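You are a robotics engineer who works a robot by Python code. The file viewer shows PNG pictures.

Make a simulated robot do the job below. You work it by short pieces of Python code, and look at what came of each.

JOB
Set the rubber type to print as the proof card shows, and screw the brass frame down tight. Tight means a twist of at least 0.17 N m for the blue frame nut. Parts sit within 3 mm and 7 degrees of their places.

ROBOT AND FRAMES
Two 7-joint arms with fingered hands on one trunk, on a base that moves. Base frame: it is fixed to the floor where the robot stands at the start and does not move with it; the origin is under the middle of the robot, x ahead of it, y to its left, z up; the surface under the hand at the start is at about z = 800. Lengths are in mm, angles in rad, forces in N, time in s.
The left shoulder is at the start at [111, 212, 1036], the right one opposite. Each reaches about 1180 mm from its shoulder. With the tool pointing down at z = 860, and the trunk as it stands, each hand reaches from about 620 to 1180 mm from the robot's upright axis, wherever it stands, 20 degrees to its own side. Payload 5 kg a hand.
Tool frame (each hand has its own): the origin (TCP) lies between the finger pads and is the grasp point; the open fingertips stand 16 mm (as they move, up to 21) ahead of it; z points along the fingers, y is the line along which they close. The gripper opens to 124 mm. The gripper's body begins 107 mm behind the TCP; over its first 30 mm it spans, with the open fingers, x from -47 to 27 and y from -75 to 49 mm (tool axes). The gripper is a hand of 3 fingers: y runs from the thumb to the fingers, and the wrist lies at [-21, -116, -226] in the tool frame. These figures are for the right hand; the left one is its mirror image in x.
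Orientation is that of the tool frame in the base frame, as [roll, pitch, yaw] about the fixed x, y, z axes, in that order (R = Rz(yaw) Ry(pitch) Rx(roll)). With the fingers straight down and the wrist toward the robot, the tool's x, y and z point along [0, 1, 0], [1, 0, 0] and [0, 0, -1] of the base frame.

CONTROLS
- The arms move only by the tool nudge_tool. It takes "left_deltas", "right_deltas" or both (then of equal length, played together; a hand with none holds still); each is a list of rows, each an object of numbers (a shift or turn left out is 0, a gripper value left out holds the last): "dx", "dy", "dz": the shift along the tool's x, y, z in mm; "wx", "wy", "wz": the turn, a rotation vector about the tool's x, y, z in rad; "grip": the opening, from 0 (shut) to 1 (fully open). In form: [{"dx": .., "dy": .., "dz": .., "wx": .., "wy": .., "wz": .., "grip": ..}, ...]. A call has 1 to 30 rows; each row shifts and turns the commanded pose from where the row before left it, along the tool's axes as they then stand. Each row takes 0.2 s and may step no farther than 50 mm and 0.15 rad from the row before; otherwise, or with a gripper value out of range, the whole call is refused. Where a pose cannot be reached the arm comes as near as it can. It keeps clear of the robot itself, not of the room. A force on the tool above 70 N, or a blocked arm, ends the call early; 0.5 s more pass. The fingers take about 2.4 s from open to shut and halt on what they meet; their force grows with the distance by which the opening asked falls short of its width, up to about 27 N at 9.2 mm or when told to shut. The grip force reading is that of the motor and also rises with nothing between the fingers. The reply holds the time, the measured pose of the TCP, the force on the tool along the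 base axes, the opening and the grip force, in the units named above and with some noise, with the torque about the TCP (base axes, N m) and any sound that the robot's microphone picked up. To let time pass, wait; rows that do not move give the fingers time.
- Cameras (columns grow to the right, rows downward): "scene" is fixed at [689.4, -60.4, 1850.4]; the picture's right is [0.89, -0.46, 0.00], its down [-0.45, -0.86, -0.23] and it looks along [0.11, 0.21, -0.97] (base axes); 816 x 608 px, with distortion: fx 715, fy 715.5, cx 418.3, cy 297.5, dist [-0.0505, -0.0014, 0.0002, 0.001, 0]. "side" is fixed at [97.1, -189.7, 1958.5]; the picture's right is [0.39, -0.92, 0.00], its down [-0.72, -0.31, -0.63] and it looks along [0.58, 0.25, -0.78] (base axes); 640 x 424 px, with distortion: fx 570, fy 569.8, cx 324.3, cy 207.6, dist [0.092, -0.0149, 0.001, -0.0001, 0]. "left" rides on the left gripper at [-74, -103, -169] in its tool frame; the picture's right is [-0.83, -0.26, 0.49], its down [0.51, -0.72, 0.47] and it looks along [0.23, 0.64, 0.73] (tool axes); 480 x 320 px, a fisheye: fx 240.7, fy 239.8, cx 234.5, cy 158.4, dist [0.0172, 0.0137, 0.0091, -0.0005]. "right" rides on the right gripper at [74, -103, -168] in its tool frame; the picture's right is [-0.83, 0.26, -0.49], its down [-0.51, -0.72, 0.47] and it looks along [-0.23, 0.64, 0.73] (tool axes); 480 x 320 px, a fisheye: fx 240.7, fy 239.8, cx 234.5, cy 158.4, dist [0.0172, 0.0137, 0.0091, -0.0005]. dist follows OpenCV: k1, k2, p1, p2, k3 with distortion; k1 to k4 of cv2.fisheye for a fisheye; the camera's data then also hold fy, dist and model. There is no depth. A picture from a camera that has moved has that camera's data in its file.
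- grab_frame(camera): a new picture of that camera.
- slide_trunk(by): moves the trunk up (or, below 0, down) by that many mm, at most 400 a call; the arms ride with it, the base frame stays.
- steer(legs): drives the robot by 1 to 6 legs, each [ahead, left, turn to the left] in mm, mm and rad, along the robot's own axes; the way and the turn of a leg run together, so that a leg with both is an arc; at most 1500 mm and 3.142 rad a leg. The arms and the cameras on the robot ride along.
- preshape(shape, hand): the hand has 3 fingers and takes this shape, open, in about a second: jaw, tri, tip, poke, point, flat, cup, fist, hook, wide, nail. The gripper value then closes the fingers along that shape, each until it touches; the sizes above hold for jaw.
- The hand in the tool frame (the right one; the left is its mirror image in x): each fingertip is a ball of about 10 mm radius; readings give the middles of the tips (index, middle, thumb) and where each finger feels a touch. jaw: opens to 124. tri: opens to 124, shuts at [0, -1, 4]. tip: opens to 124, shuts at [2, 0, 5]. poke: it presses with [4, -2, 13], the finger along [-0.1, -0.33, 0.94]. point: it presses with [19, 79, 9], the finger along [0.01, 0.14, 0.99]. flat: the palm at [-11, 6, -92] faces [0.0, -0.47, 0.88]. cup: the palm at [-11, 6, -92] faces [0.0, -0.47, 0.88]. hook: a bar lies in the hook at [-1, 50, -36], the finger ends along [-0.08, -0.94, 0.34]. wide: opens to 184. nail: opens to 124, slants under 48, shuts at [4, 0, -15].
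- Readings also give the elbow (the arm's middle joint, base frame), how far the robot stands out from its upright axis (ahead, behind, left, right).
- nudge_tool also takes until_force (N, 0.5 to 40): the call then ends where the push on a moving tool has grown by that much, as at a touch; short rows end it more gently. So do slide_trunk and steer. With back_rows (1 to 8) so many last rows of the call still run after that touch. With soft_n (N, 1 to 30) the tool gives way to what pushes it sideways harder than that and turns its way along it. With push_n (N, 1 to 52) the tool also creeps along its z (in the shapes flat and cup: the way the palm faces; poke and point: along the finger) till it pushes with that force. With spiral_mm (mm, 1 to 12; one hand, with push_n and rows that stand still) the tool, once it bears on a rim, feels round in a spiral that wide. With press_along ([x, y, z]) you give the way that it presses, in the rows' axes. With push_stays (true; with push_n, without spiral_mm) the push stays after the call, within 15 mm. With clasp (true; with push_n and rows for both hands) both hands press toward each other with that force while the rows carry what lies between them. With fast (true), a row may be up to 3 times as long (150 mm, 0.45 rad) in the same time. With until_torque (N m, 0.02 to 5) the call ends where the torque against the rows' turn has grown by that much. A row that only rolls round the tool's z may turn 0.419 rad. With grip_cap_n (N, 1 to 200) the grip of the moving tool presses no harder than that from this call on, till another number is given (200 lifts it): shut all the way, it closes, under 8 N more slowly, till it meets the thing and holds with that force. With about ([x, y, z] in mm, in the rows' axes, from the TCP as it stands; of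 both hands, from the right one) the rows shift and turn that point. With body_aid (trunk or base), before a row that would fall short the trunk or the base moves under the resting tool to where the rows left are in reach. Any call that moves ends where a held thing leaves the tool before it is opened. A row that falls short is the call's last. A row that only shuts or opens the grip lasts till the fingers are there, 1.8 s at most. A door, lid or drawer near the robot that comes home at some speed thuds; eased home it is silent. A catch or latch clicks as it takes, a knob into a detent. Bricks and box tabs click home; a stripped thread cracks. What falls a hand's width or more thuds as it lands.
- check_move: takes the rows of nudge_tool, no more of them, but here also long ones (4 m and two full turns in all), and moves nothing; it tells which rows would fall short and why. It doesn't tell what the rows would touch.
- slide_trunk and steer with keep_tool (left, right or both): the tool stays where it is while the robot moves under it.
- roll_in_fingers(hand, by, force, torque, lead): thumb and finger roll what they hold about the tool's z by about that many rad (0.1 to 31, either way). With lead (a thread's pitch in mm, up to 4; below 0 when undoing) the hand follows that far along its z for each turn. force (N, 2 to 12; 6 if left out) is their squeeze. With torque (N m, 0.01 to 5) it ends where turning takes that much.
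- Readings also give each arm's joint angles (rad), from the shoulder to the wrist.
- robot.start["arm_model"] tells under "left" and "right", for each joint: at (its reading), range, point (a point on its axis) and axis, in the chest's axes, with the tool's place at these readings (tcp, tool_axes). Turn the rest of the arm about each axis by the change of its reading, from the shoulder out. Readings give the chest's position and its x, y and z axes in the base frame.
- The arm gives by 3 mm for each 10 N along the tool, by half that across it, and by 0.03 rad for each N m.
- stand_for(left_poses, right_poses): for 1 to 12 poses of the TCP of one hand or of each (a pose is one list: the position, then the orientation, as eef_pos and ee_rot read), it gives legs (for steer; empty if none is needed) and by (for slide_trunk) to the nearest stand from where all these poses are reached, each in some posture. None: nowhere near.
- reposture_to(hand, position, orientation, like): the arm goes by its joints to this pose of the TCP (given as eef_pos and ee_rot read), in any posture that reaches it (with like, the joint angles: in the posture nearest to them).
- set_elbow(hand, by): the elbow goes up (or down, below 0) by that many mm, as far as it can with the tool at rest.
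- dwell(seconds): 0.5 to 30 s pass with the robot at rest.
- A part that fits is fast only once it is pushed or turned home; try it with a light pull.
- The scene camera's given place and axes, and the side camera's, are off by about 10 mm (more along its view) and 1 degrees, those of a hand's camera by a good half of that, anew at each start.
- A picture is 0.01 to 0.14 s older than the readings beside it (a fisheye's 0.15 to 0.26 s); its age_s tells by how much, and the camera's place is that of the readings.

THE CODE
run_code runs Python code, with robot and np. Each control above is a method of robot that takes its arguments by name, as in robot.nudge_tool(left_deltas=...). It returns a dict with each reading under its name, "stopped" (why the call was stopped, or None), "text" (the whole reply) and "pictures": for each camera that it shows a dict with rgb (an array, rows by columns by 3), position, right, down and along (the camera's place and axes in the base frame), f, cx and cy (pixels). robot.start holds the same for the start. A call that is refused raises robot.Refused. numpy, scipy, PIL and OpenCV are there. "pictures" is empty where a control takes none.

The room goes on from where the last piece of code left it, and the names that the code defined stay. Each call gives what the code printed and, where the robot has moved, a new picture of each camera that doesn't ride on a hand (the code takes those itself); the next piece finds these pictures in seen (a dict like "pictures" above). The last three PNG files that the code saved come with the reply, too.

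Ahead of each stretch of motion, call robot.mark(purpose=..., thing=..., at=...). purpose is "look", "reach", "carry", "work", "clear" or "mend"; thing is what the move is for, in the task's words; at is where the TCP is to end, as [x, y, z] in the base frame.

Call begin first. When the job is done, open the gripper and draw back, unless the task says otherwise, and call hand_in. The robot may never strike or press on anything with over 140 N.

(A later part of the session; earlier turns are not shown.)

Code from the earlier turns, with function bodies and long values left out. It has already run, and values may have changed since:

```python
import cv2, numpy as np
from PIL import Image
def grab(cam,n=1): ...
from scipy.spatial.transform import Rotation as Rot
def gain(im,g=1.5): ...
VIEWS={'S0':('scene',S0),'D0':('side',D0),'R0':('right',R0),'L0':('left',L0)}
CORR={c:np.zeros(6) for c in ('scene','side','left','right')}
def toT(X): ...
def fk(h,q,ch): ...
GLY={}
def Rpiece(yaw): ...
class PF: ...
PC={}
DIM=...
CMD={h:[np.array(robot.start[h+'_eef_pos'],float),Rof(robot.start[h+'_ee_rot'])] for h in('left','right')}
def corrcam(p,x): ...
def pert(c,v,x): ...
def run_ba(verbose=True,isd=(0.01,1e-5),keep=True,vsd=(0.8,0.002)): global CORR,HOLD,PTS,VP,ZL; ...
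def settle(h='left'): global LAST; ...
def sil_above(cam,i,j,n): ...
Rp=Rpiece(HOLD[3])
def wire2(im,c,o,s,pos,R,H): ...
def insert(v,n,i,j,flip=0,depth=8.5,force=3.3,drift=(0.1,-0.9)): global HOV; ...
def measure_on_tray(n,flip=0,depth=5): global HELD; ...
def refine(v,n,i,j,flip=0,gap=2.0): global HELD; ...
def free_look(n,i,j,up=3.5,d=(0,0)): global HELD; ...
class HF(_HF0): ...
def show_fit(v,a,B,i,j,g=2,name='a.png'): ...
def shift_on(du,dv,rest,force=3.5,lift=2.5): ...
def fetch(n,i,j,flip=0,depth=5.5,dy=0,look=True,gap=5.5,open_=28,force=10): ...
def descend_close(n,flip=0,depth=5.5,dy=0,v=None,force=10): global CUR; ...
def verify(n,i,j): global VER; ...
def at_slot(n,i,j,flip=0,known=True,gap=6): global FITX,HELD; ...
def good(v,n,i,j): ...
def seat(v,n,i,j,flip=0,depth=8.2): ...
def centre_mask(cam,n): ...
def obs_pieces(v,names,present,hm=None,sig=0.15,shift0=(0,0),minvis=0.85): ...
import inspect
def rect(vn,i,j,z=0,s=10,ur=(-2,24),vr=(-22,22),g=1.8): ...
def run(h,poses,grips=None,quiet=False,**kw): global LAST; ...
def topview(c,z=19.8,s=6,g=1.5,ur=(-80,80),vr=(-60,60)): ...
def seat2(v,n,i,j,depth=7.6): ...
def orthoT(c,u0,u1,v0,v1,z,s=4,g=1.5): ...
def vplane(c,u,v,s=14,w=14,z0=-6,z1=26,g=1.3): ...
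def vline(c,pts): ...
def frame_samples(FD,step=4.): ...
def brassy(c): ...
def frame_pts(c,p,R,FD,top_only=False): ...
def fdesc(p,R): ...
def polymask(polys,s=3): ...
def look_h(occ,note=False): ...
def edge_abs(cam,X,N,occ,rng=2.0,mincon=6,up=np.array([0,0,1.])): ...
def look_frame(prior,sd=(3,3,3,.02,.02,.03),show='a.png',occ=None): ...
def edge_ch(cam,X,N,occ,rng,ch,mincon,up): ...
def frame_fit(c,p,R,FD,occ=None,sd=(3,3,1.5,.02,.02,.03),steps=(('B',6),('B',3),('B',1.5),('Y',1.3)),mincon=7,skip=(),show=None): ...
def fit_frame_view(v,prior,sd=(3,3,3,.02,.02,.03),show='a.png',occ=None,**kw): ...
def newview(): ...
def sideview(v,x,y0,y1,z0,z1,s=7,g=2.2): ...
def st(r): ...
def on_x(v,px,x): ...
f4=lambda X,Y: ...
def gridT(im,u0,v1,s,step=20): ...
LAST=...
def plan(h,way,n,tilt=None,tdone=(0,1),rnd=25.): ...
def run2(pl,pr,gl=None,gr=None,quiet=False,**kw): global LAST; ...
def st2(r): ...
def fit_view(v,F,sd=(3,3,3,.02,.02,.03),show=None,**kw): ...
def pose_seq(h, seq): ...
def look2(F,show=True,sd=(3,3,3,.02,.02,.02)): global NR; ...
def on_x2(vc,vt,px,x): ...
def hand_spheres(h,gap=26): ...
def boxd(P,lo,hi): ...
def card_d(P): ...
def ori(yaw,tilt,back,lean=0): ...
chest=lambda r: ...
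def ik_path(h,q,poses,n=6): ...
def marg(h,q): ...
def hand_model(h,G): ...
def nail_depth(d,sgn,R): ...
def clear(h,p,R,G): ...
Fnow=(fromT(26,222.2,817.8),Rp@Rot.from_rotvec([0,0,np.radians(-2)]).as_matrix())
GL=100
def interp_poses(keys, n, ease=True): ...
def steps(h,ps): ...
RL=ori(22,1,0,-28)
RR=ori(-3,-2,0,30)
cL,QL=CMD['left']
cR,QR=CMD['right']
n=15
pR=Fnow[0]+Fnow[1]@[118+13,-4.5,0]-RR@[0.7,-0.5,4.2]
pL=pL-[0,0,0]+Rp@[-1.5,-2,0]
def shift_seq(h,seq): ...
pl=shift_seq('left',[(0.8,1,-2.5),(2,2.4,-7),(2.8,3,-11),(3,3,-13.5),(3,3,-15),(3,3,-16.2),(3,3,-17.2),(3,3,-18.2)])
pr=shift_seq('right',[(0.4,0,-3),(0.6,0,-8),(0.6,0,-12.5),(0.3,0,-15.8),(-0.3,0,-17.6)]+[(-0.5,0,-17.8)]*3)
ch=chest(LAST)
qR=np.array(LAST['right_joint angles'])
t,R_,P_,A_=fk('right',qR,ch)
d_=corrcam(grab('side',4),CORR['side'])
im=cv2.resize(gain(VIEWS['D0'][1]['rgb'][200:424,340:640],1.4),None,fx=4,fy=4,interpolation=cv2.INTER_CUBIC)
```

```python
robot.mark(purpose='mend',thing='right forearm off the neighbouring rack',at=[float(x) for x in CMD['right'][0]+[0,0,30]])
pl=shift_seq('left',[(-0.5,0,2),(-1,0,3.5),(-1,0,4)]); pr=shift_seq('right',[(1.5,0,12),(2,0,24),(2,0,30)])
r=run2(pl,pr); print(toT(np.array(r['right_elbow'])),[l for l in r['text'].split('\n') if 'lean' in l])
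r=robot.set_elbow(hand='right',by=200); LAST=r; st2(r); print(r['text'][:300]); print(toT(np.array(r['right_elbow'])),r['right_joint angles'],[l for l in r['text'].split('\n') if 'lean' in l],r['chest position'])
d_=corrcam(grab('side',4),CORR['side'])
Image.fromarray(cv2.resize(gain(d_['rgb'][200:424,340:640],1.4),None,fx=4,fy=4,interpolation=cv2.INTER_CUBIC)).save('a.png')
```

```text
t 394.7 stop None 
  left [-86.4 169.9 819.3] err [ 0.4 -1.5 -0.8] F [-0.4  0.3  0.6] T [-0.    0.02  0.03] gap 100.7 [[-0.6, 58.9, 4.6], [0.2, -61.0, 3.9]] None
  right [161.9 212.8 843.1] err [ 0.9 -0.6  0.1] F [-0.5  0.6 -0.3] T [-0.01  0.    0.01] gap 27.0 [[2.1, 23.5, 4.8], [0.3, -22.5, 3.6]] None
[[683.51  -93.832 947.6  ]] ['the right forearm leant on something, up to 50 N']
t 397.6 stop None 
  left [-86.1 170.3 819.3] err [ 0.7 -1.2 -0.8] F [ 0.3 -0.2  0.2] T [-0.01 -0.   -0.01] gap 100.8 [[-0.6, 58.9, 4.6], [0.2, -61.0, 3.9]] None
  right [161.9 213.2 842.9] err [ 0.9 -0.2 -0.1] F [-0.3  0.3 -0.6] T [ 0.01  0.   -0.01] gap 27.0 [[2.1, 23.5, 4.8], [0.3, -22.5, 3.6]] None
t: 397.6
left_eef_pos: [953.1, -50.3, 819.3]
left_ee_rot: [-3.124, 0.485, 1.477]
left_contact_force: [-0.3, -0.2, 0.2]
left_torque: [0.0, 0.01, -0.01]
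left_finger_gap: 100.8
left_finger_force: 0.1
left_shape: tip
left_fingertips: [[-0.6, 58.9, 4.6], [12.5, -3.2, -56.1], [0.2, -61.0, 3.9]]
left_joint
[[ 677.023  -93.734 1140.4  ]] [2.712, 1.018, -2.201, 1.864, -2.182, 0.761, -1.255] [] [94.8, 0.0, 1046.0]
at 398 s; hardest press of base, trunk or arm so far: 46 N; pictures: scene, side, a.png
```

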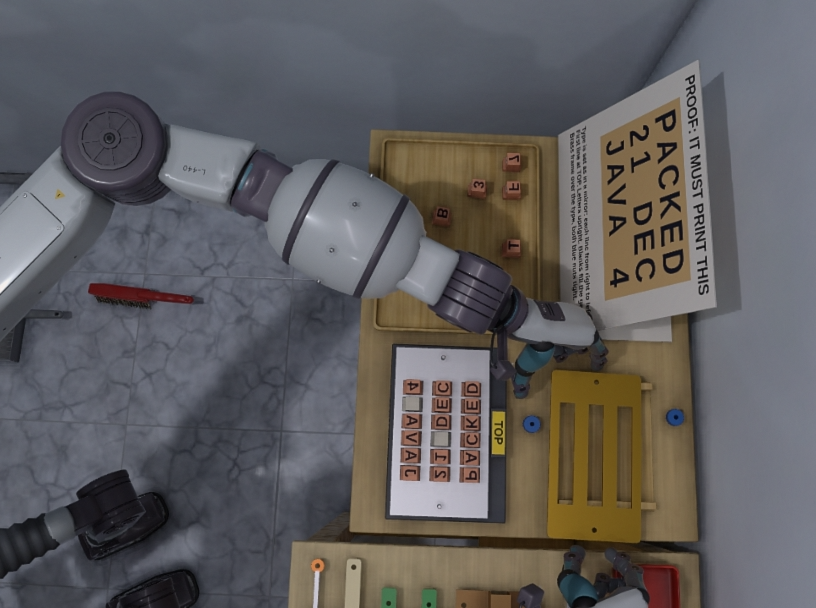

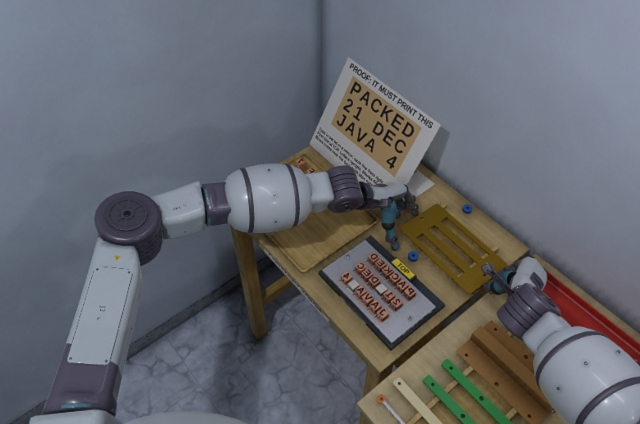

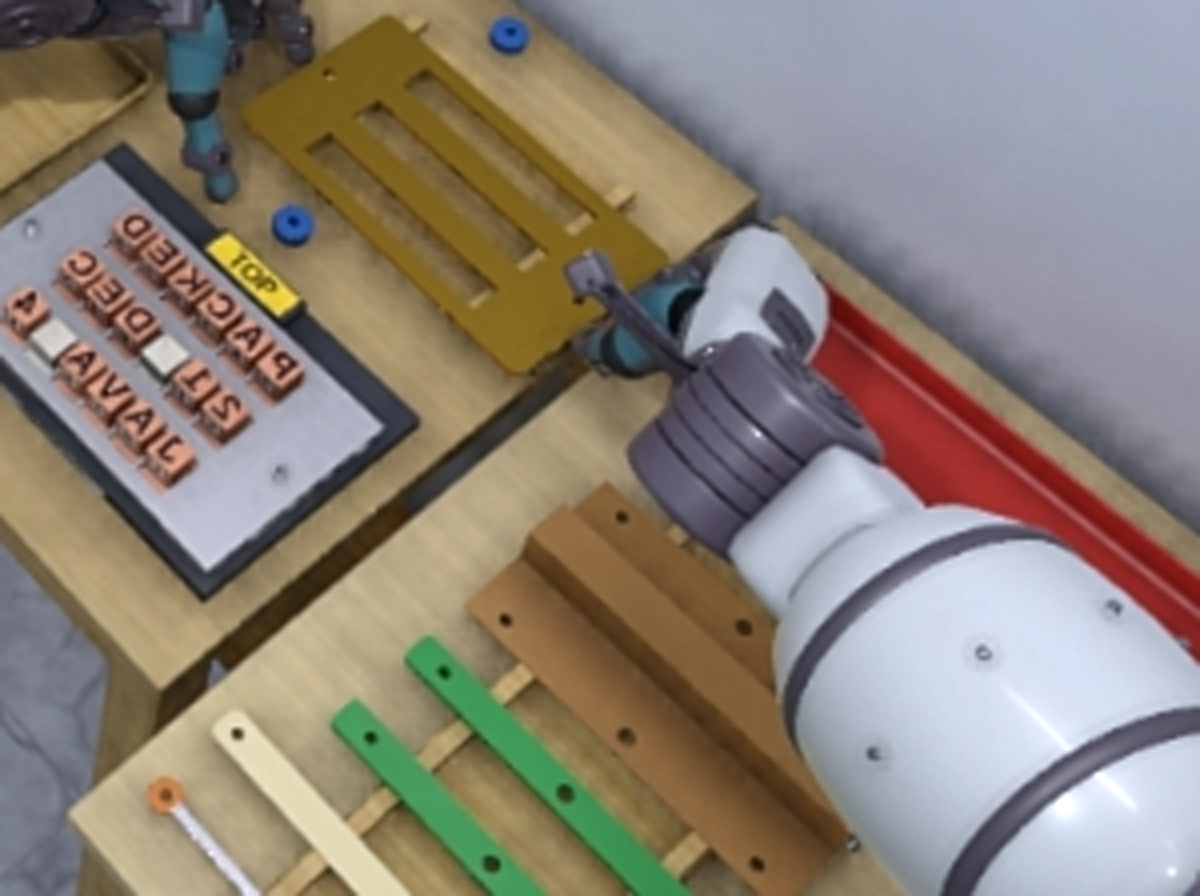

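```python
ch=chest(LAST); qR=np.array(LAST['right_joint angles']); qL=np.array(LAST['left_joint angles'])
for h,q in(('right',qR),('left',qL)):
    p,R=CMD[h]; z0=-30 if h=='right' else -4
    qs,e=ik_path(h,q,[(p+[0,0,z0],R),(p+[0,0,z0+50],R),(p+[0,0,z0+50]+Rp@[-26,-222,0],R),(p+[0,0,z0+18]+Rp@[-26,-222,0],R)])
    for q_ in qs: print(h,e,toT(fk(h,q_,ch)[2][[3,4,5]]).round(0).tolist(),marg(h,q_).round(2))
robot.mark(purpose='reach',thing='brass frame',at=[float(x) for x in CMD['right'][0]-[0,0,30]])
pl=shift_seq('left',[(0,0,0),(0.2,0,0),(0.5,0.3,-1),(1,0.5,-2),(1.5,0.5,-3),(1.8,0.5,-3.8),(2,0.5,-4.4)])
pr=shift_seq('right',[(-0.3,0,-4),(-0.8,0,-11),(-1,0,-18),(-1.2,0,-23),(-1.5,0,-26.5),(-2,0,-28.6),(-2.5,0,-29.6)])
r=run2(pl,pr,until_force=3,quiet=True); settle(); st2(LAST); print(toT(np.array(LAST['right_elbow'])),[l for l in r['text'].split('\n') if 'lean' in l])
vL,vR,FL,FR=look2(Fnow,sd=(4,4,4,.01,.01,.03))
```

```text
right 0 [[672.0, -87.0, 1127.0], [555.0, -9.0, 1088.0], [286.0, 84.0, 994.0]] [0.3  1.41 0.36 0.66 0.62 1.27 1.8 ]
right 0 [[677.0, -95.0, 1147.0], [559.0, -15.0, 1118.0], [286.0, 84.0, 1043.0]] [0.22 1.42 0.37 0.65 0.73 1.23 1.71]
right 0 [[687.0, -103.0, 1154.0], [546.0, -90.0, 1122.0], [260.0, -138.0, 1044.0]] [0.18 1.44 0.41 0.13 0.52 0.87 2.14]
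right 0 [[681.0, -96.0, 1141.0], [542.0, -85.0, 1100.0], [260.0, -138.0, 1012.0]] [0.24 1.43 0.39 0.13 0.44 0.88 2.18]
left 0 [[-298.0, -396.0, 1071.0], [-276.0, -253.0, 1054.0], [-160.0, 20.0, 1007.0]] [0.62 0.88 0.77 1.13 1.41 1.34 1.91]
left 0 [[-298.0, -399.0, 1094.0], [-276.0, -255.0, 1086.0], [-160.0, 20.0, 1057.0]] [0.57 0.88 0.8  1.13 1.36 1.28 1.94]
left 0 [[-390.0, -592.0, 1104.0], [-345.0, -454.0, 1092.0], [-186.0, -202.0, 1057.0]] [0.46 1.33 0.73 0.52 1.56 1.25 1.7 ]
left 0 [[-391.0, -589.0, 1091.0], [-346.0, -452.0, 1071.0], [-186.0, -202.0, 1025.0]] [0.51 1.32 0.71 0.52 1.63 1.28 1.67]
t 400.0 stop None 
  left [-83.3 170.7 816.4] err [ 1.6 -1.3  0.6] F [ 0.2  0.3 -0.3] T [-0.03  0.03  0.  ] gap 100.8 [[-0.6, 58.9, 4.6], [0.2, -61.0, 3.9]] None
  right [162.5 212.5 817.9] err [ 2.6 -0.9 -0.4] F [-0.1 -0.2  0.2] T [0.02 0.03 0.03] gap 24.4 [[2.1, 22.8, 5.1], [-0.6, -23.4, 2.8]] [[-6.0, 34.8, -20.5], None, None]
[[ 680.985  -85.785 1108.3  ]] []
L124 frame [ 27.11 221.91 817.87] rot [-0.02 -0.27 -2.08] 0.32 {'far': (53, 0.04), 'left': (8, 0.03), 'near': (41, -0.03), 'right': (29, -0.05), 'wfar': (85, -0.41), 'wleft': (3, -0.03), 'wnear': (83, -0.08), 'wright': (6, -0.31)} | tips rel. frame [array([-129.9,   -0.4,   -5.7]), array([ -82.2, -110.4,   -3.6])]
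R7 frame [ 26.55 220.82 817.5 ] rot [ 0.29 -0.06 -2.03] 0.35 {'far': (53, -0.01), 'left': (25, -0.02), 'near': (51, 0.03), 'right': (20, -0.35), 'wfar': (66, -0.24), 'wleft': (6, -0.46), 'wnear': (89, -0.04), 'wright': (6, -0.32)} | tips rel. frame [array([132.2,  19.4,  -2.4]), array([134.8, -26.8,  -3.2])]
at 400 s; hardest press of base, trunk or arm so far: 46 N; pictures: scene, side, a.png, b.png
```

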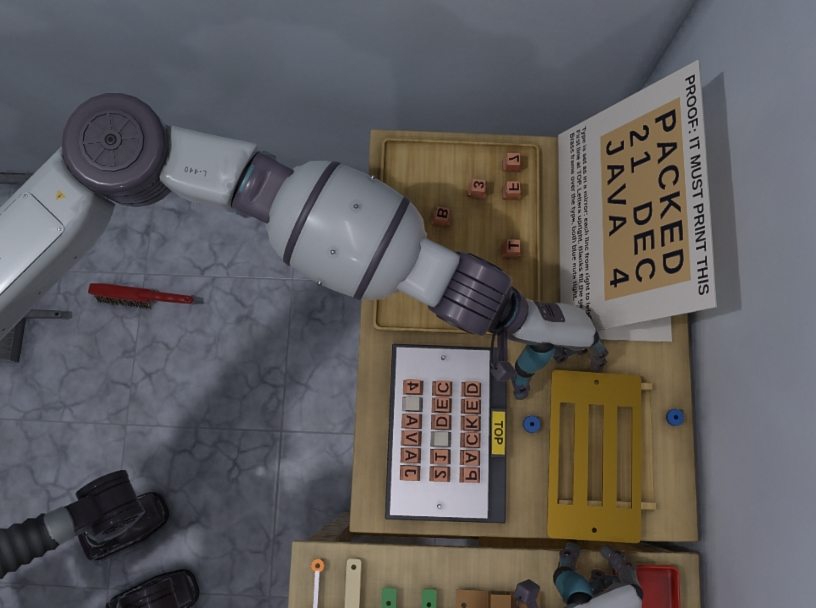

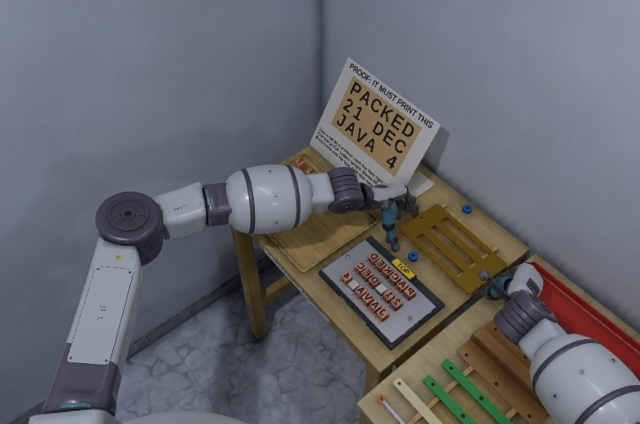

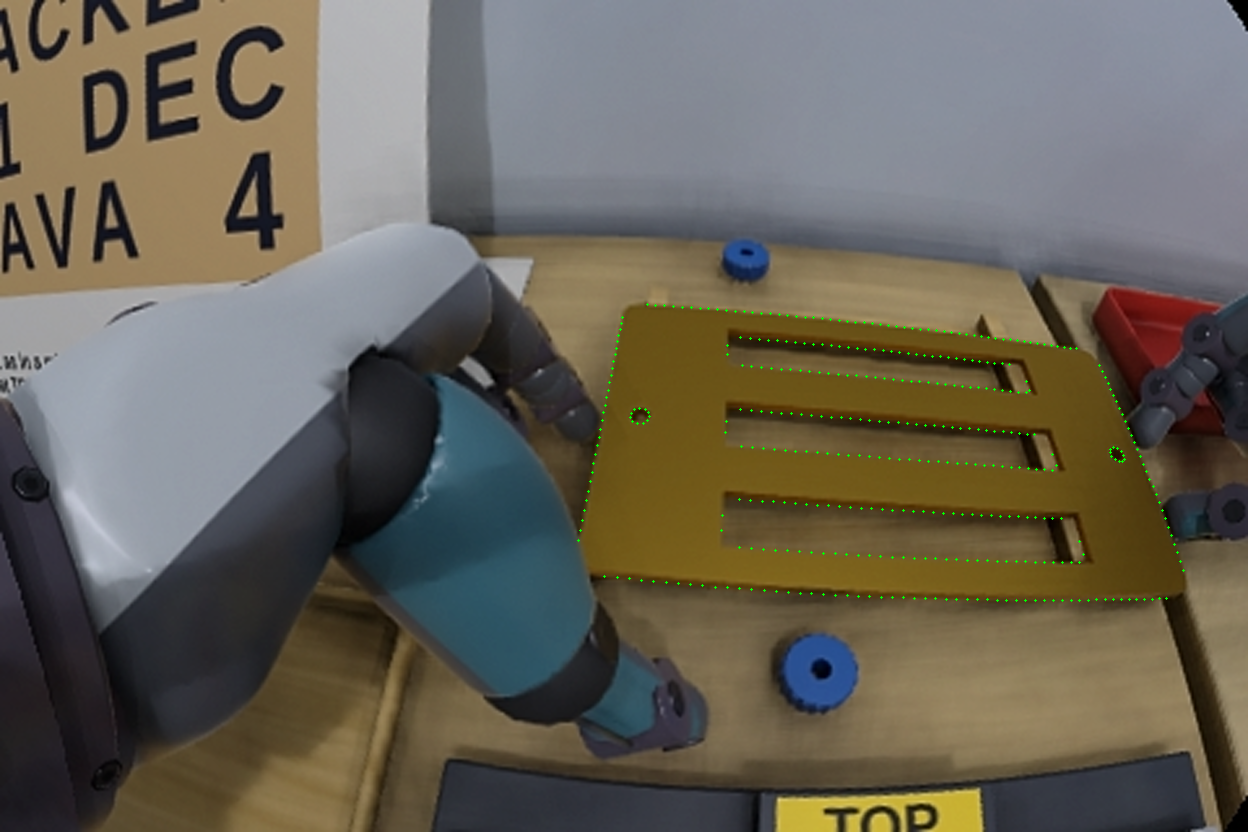

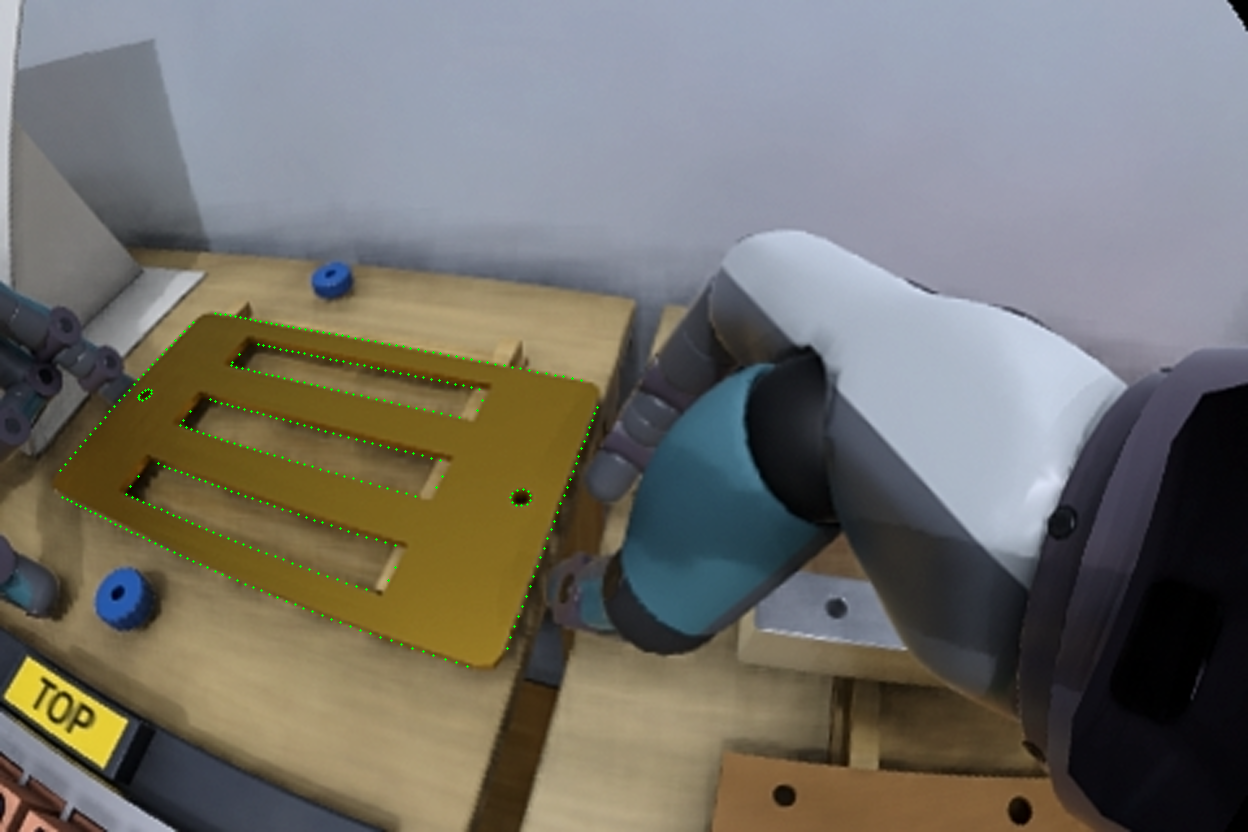

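```python
print(r['stopped'])
pl=shift_seq('left',[(0,0,0),(0.3,0,-0.2),(0.8,0,-0.5),(1.2,0,-0.8),(1.5,0,-1.0)])
pr=shift_seq('right',[(-2,-1.2,0),(-3.8,-2.2,-0.8),(-4.2,-2.5,-2.2),(-4.6,-2.5,-3.4),(-5,-2.5,-4.4)])
r=run2(pl,pr,until_force=4,quiet=True); print(r['stopped']); settle(); st2(LAST); print(toT(np.array(LAST['right_elbow'])))
vL,vR,FL,FR=look2(Fnow,sd=(4,4,4,.01,.01,.03),show=False)
```

```text
stopped in row 6 (right hand): the force on the tool changed by as much as was asked; the commanded pose now lies on the row's line, as far along as the tool got
None
t 401.8 stop None 
  left [-82.1 173.  815.6] err [1.2 1.  0.8] F [0.2 0.2 1.4] T [0.1  0.04 0.01] gap 97.3 [[0.3, 59.9, 4.3], [0.2, -61.0, 3.9]] [[7.1, 65.3, 13.2], None, None]
  right [156.7 210.3 815.5] err [ 1.8 -0.5  1.6] F [-0.3  0.1 -0.2] T [ 0.03  0.03 -0.03] gap 27.7 [[2.9, 21.7, 5.3], [-0.6, -23.4, 2.8]] None
[[ 676.513  -83.5   1104.2  ]]
L125 frame [ 26.92 223.25 817.29] rot [ 0.03 -0.27 -2.15] 0.35 {'far': (54, 0.04), 'left': (5, -0.05), 'near': (48, 0.02), 'right': (29, 0.01), 'wfar': (87, -0.35), 'wleft': (4, 0.02), 'wnear': (84, -0.11), 'wright': (6, -0.42)} | tips rel. frame [array([-129.8,    1.1,   -5.9]), array([ -80.8, -109.4,   -4. ])]
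R8 frame [ 26.28 221.36 818.87] rot [ 0.11 -0.1  -2.05] 0.35 {'far': (53, 0.04), 'left': (25, -0.0), 'near': (46, -0.05), 'right': (4, -0.62), 'wfar': (65, -0.19), 'wleft': (6, -0.48), 'wnear': (91, -0.05), 'wright': (6, -0.08)} | tips rel. frame [array([126. ,  15.5,  -6. ]), array([129.4, -29.6,  -7.1])]
at 402 s; hardest press of base, trunk or arm so far: 46 N; pictures: scene, side
```

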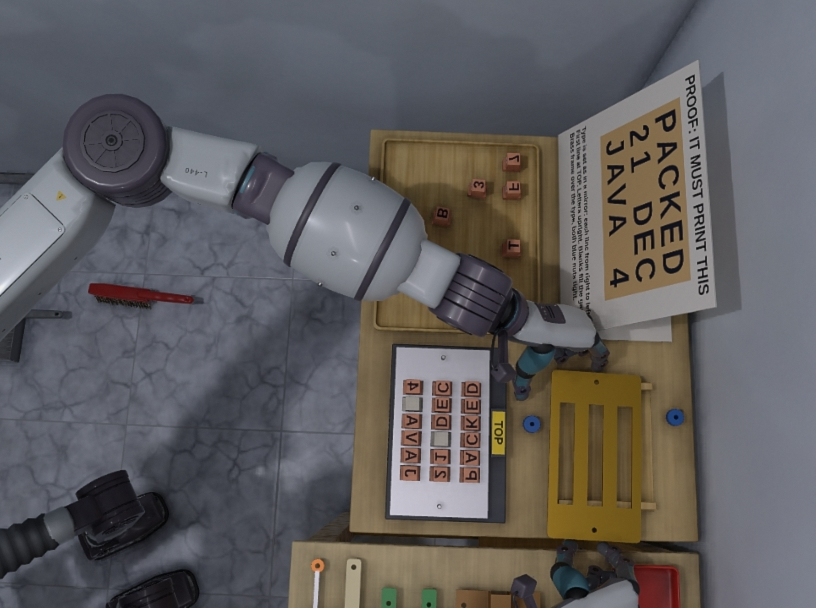

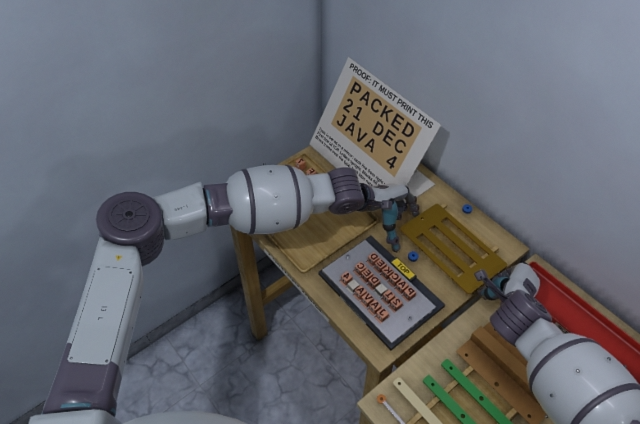

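```python
def rot_seq(h,seq):
    p,Q=CMD[h]; return [(p+Fnow[1]@np.array(s[:3],float),Rot.from_rotvec([0,0,np.radians(s[3])]).as_matrix()@Q) for s in seq]
fs=np.array([0.12,0.26,0.42,0.58,0.74,0.88,1.0])
pl=rot_seq('left',[(13*f,-0.8*min(1,3*f),-0.5*f,0) for f in fs]); pr=rot_seq('right',[(-9*f,0.5*min(1,3*f),-0.6*min(1,3*f),-1.5*min(1,3*f)) for f in fs])
r=run2(pl,pr,quiet=True); print(r['stopped']); settle(); st2(LAST)
vL,vR,FL,FR=look2(Fnow,sd=(4,4,4,.02,.02,.03))
```

```text
None
t 404.1 stop None 
  left [-76.  171.4 815.5] err [-5.6  0.7  1.2] F [-11.4   0.5  -0.4] T [0.03 0.03 0.66] gap 99.5 [[0.7, 61.9, 4.2], [0.2, -61.0, 3.9]] [[-3.2, 60.8, 5.5], None, None]
  right [153.2 210.  814.8] err [ 7.3 -1.7  1.5] F [17.7 -3.3  5.6] T [-0.28 -0.09  0.1 ] gap 27.9 [[1.9, 22.7, 4.4], [-2.1, -24.2, 3.4]] [[8.2, 22.8, 6.1], None, [1.2, -26.1, 11.6]]
L126 frame [ 24.62 224.52 817.49] rot [ 0.04 -0.21 -1.54] 0.36 {'far': (55, 0.03), 'left': (2, 0.05), 'near': (45, -0.11), 'right': (28, 0.01), 'wfar': (86, -0.42), 'wleft': (3, -0.06), 'wnear': (81, -0.12), 'wright': (6, -0.18)} | tips rel. frame [array([-123.8,    0.9,   -6.5]), array([ -72.2, -110.6,   -4.3])]
R9 frame [ 26.42 220.56 817.51] rot [-0.11 -0.09 -1.52] 0.35 {'far': (52, 0.01), 'left': (22, 0.02), 'near': (43, 0.0), 'right': (3, -0.79), 'wfar': (68, -0.34), 'wleft': (6, -0.32), 'wnear': (89, -0.02), 'wright': (6, -0.08)} | tips rel. frame [array([124.3,  15.7,  -5.2]), array([126. , -31.3,  -7.6])]
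at 404 s; hardest press of base, trunk or arm so far: 46 N; pictures: scene, side, a.png, b.png
```

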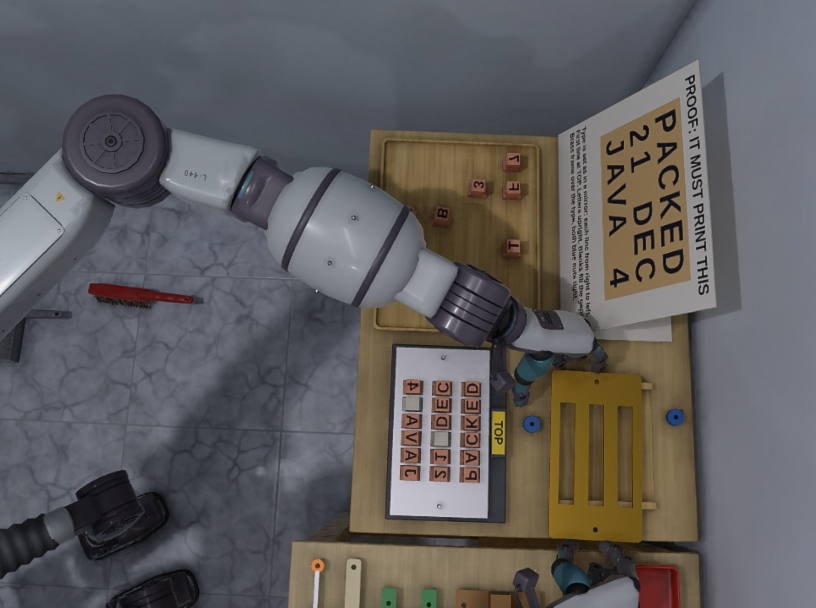

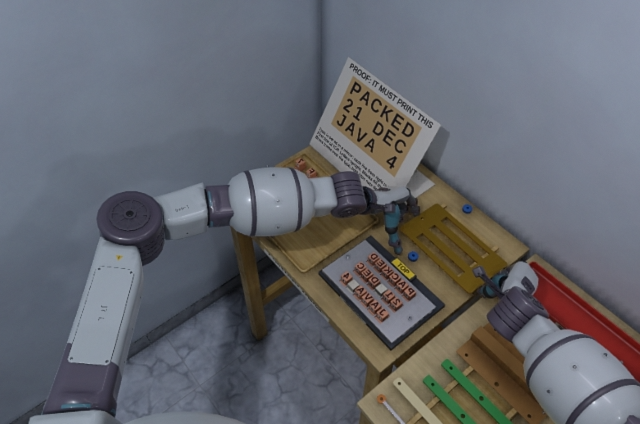

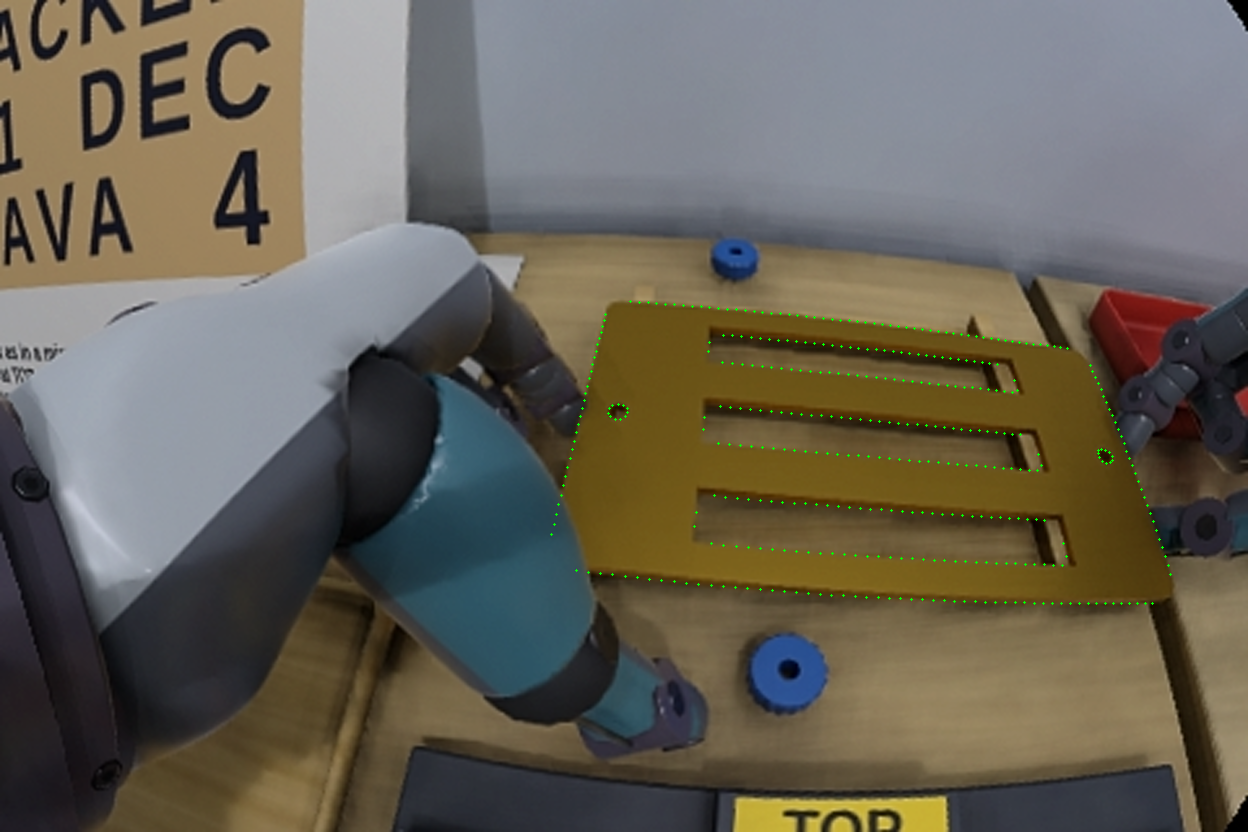

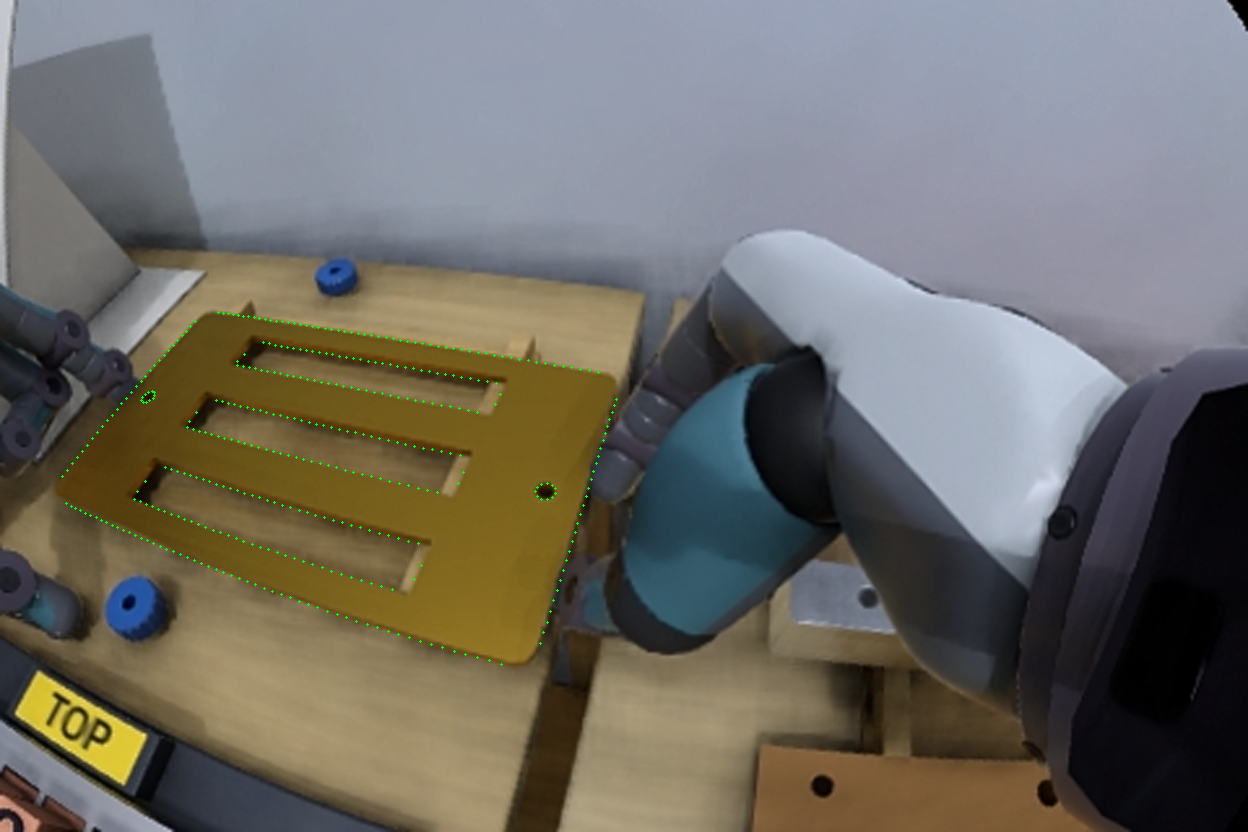

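```python
robot.mark(purpose='carry',thing='brass frame',at=[float(x) for x in CMD['left'][0]+Rp@[-26,-222,22]])
zs=[0,0.8,2.5,5,7.5,9.5,10.5]; fs=[0.5,1,1,1,1,1,1]
pl=rot_seq('left',[(3.5*f,0,z,0) for f,z in zip(fs,zs)]); pr=rot_seq('right',[(-0.5*f,0,z,0) for f,z in zip(fs,[0.5,1.5,3,5,7.5,9.5,10.5])])
r=run2(pl,pr,quiet=True); print(r['stopped']); st2(r); settle(); st2(LAST)
vL,vR,FL,FR=look2((FL[0]+[0,0,5],FL[1]),sd=(4,4,6,.03,.03,.03))
```

```text
None
t 406.0 stop None 
  left [-72.6 171.9 822.7] err [-5.7  1.3 -2.1] F [-13.3   1.5  -4.1] T [-0.23 -0.05  0.73] gap 99.9 [[0.2, 59.0, 4.9], [0.2, -61.0, 3.9]] [[-6.0, 55.6, 4.1], None, None]
  right [151.  214.4 821.5] err [ 5.6  2.7 -2.3] F [14.3 -1.  -2.7] T [-0.03  0.16 -0.08] gap 23.2 [[1.9, 21.6, 5.6], [-2.2, -20.8, 3.4]] [[9.1, 28.2, -5.8], None, [5.9, -25.4, -6.1]]
t 406.5 stop None 
  left [-72.3 171.8 822.8] err [-5.5  1.2 -2. ] F [-13.6   0.3  -4.1] T [-0.25 -0.05  0.74] gap 100.6 [[0.3, 59.7, 5.3], [0.2, -61.0, 3.9]] [[-6.6, 57.0, 4.4], None, None]
  right [151.  214.4 821.6] err [ 5.6  2.7 -2.2] F [13.7 -0.4 -3.2] T [-0.01  0.14 -0.09] gap 22.8 [[1.9, 21.6, 5.6], [-3.7, -21.4, 3.5]] [[9.1, 27.6, -6.0], None, [6.3, -26.0, -5.8]]
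L127 frame [ 25.21 215.52 838.39] rot [-4.64  4.13  1.92] 0.62 {'far': (22, 0.05), 'near': (45, -0.23), 'right': (7, 0.06), 'wfar': (42, -0.74), 'wleft': (1, 0.03), 'wnear': (43, -0.23), 'wright': (3, -0.65)} | tips rel. frame [array([-117. ,   17.8,  -29.3]), array([-73.1, -94.7, -30.7])]
R10 frame [ 29.36 221.88 829.43] rot [ 3.38 -2.63 -1.17] 0.42 {'far': (55, 0.05), 'left': (26, 0.1), 'near': (46, -0.88), 'right': (1, -0.57), 'wfar': (77, -0.35), 'wleft': (6, -0.28), 'wnear': (84, -0.07), 'wright': (5, -0.28)} | tips rel. frame [array([118.1,  16.1, -17.4]), array([121.2, -27.2, -17.3])]
at 406 s; hardest press of base, trunk or arm so far: 46 N; pictures: scene, side, a.png, b.png
```

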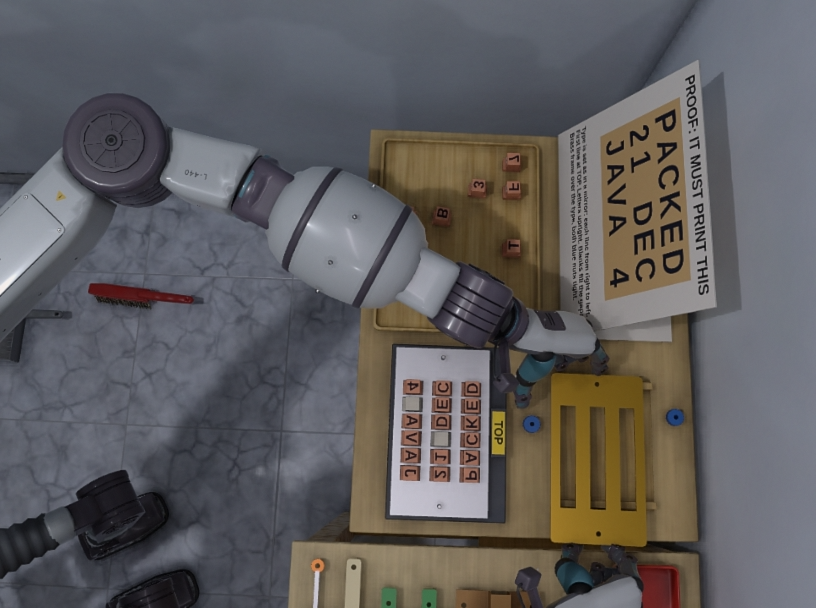

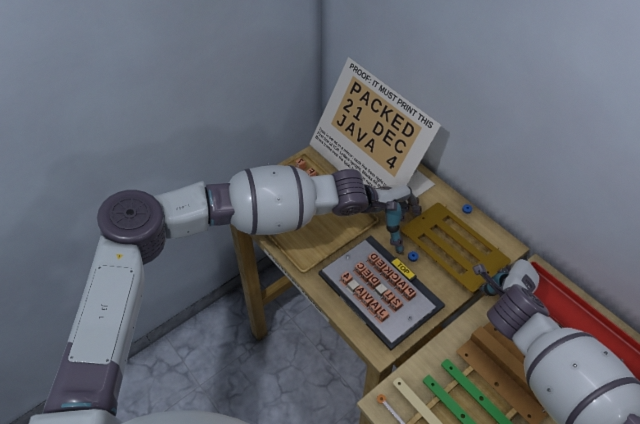

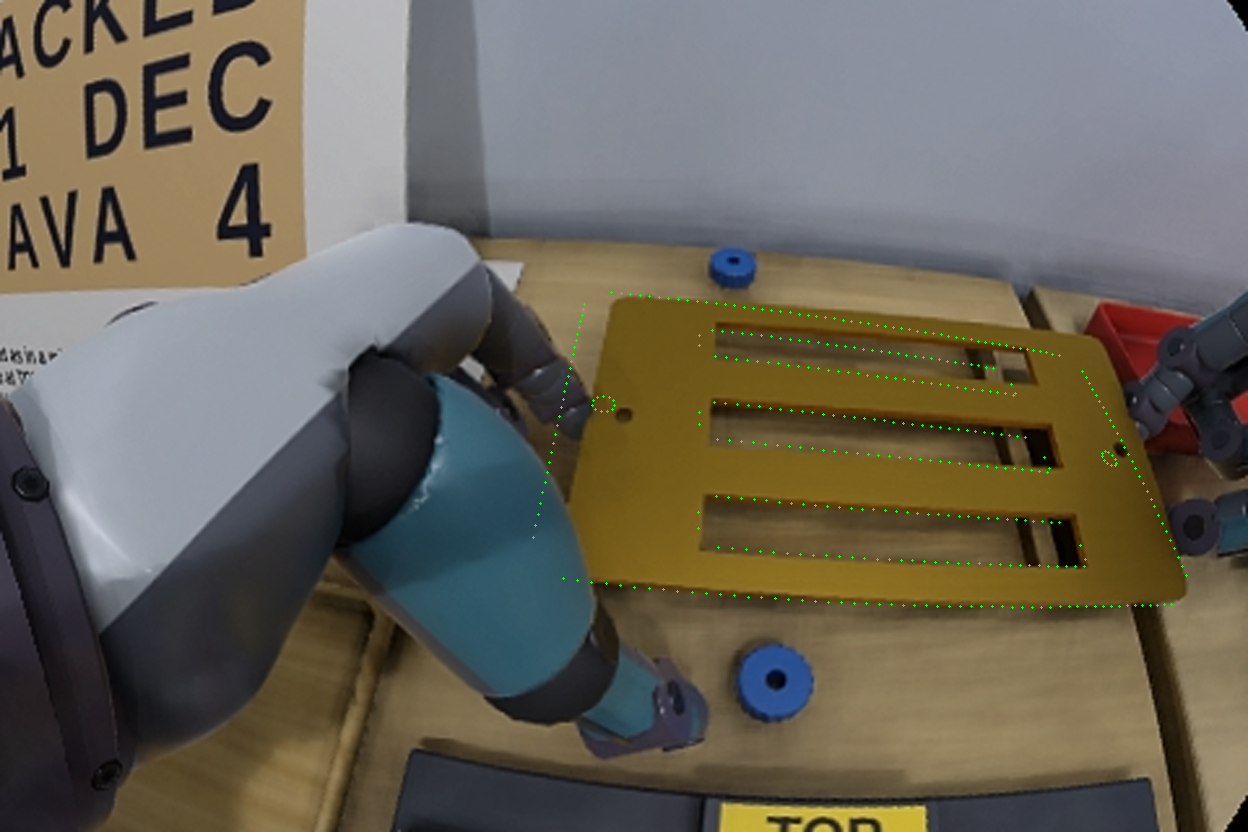

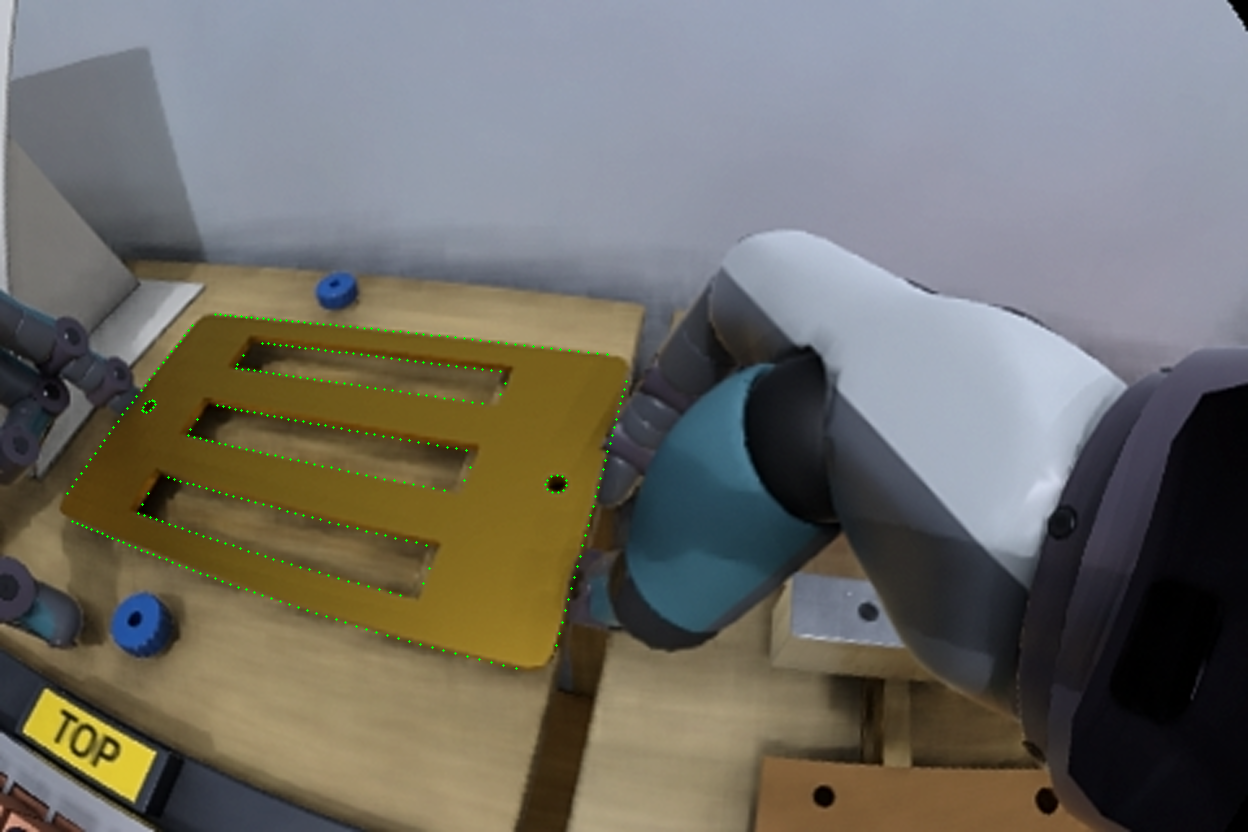

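```python
FL=fit_view(vL,FR,show='a.png',sd=(4,4,4,.01,.01,.02),steps=(('B',4),('B',2),('Y',1.3)))
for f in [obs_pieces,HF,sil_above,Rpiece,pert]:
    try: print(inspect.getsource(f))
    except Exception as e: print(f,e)
print(PC['K'],PTS['K'],DIM,GLY['K'].shape,GLY['K'].dtype,GLY['K'].max())
```

```text
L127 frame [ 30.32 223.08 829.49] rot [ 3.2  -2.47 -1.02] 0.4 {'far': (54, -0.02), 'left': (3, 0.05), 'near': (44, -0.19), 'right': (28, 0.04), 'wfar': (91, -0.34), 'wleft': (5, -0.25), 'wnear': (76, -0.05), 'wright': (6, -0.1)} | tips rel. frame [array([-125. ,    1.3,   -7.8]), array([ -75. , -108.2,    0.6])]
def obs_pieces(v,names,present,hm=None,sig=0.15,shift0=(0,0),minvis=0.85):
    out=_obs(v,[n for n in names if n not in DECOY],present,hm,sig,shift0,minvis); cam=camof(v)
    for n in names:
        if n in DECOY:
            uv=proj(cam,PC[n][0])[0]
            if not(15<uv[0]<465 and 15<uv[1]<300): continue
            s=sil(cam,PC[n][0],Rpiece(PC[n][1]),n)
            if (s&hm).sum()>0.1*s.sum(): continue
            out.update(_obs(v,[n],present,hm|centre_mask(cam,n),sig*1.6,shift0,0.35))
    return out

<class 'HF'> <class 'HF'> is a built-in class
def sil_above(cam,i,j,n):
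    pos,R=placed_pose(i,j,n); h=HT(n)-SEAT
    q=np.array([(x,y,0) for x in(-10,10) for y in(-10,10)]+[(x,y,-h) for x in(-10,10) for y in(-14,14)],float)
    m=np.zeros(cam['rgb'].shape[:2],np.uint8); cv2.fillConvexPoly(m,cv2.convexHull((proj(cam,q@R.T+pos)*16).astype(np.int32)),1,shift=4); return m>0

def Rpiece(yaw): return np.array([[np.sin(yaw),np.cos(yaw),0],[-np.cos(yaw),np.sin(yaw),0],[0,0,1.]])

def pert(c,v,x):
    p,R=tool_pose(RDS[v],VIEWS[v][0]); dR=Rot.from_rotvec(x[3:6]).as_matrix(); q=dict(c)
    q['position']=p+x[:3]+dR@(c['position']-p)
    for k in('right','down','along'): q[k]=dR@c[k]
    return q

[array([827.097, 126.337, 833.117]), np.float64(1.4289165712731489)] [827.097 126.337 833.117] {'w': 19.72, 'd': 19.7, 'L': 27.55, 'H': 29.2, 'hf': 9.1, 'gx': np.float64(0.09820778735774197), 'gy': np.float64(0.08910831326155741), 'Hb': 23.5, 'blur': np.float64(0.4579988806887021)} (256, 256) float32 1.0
at 406 s; hardest press of base, trunk or arm so far: 46 N; pictures: a.png
```

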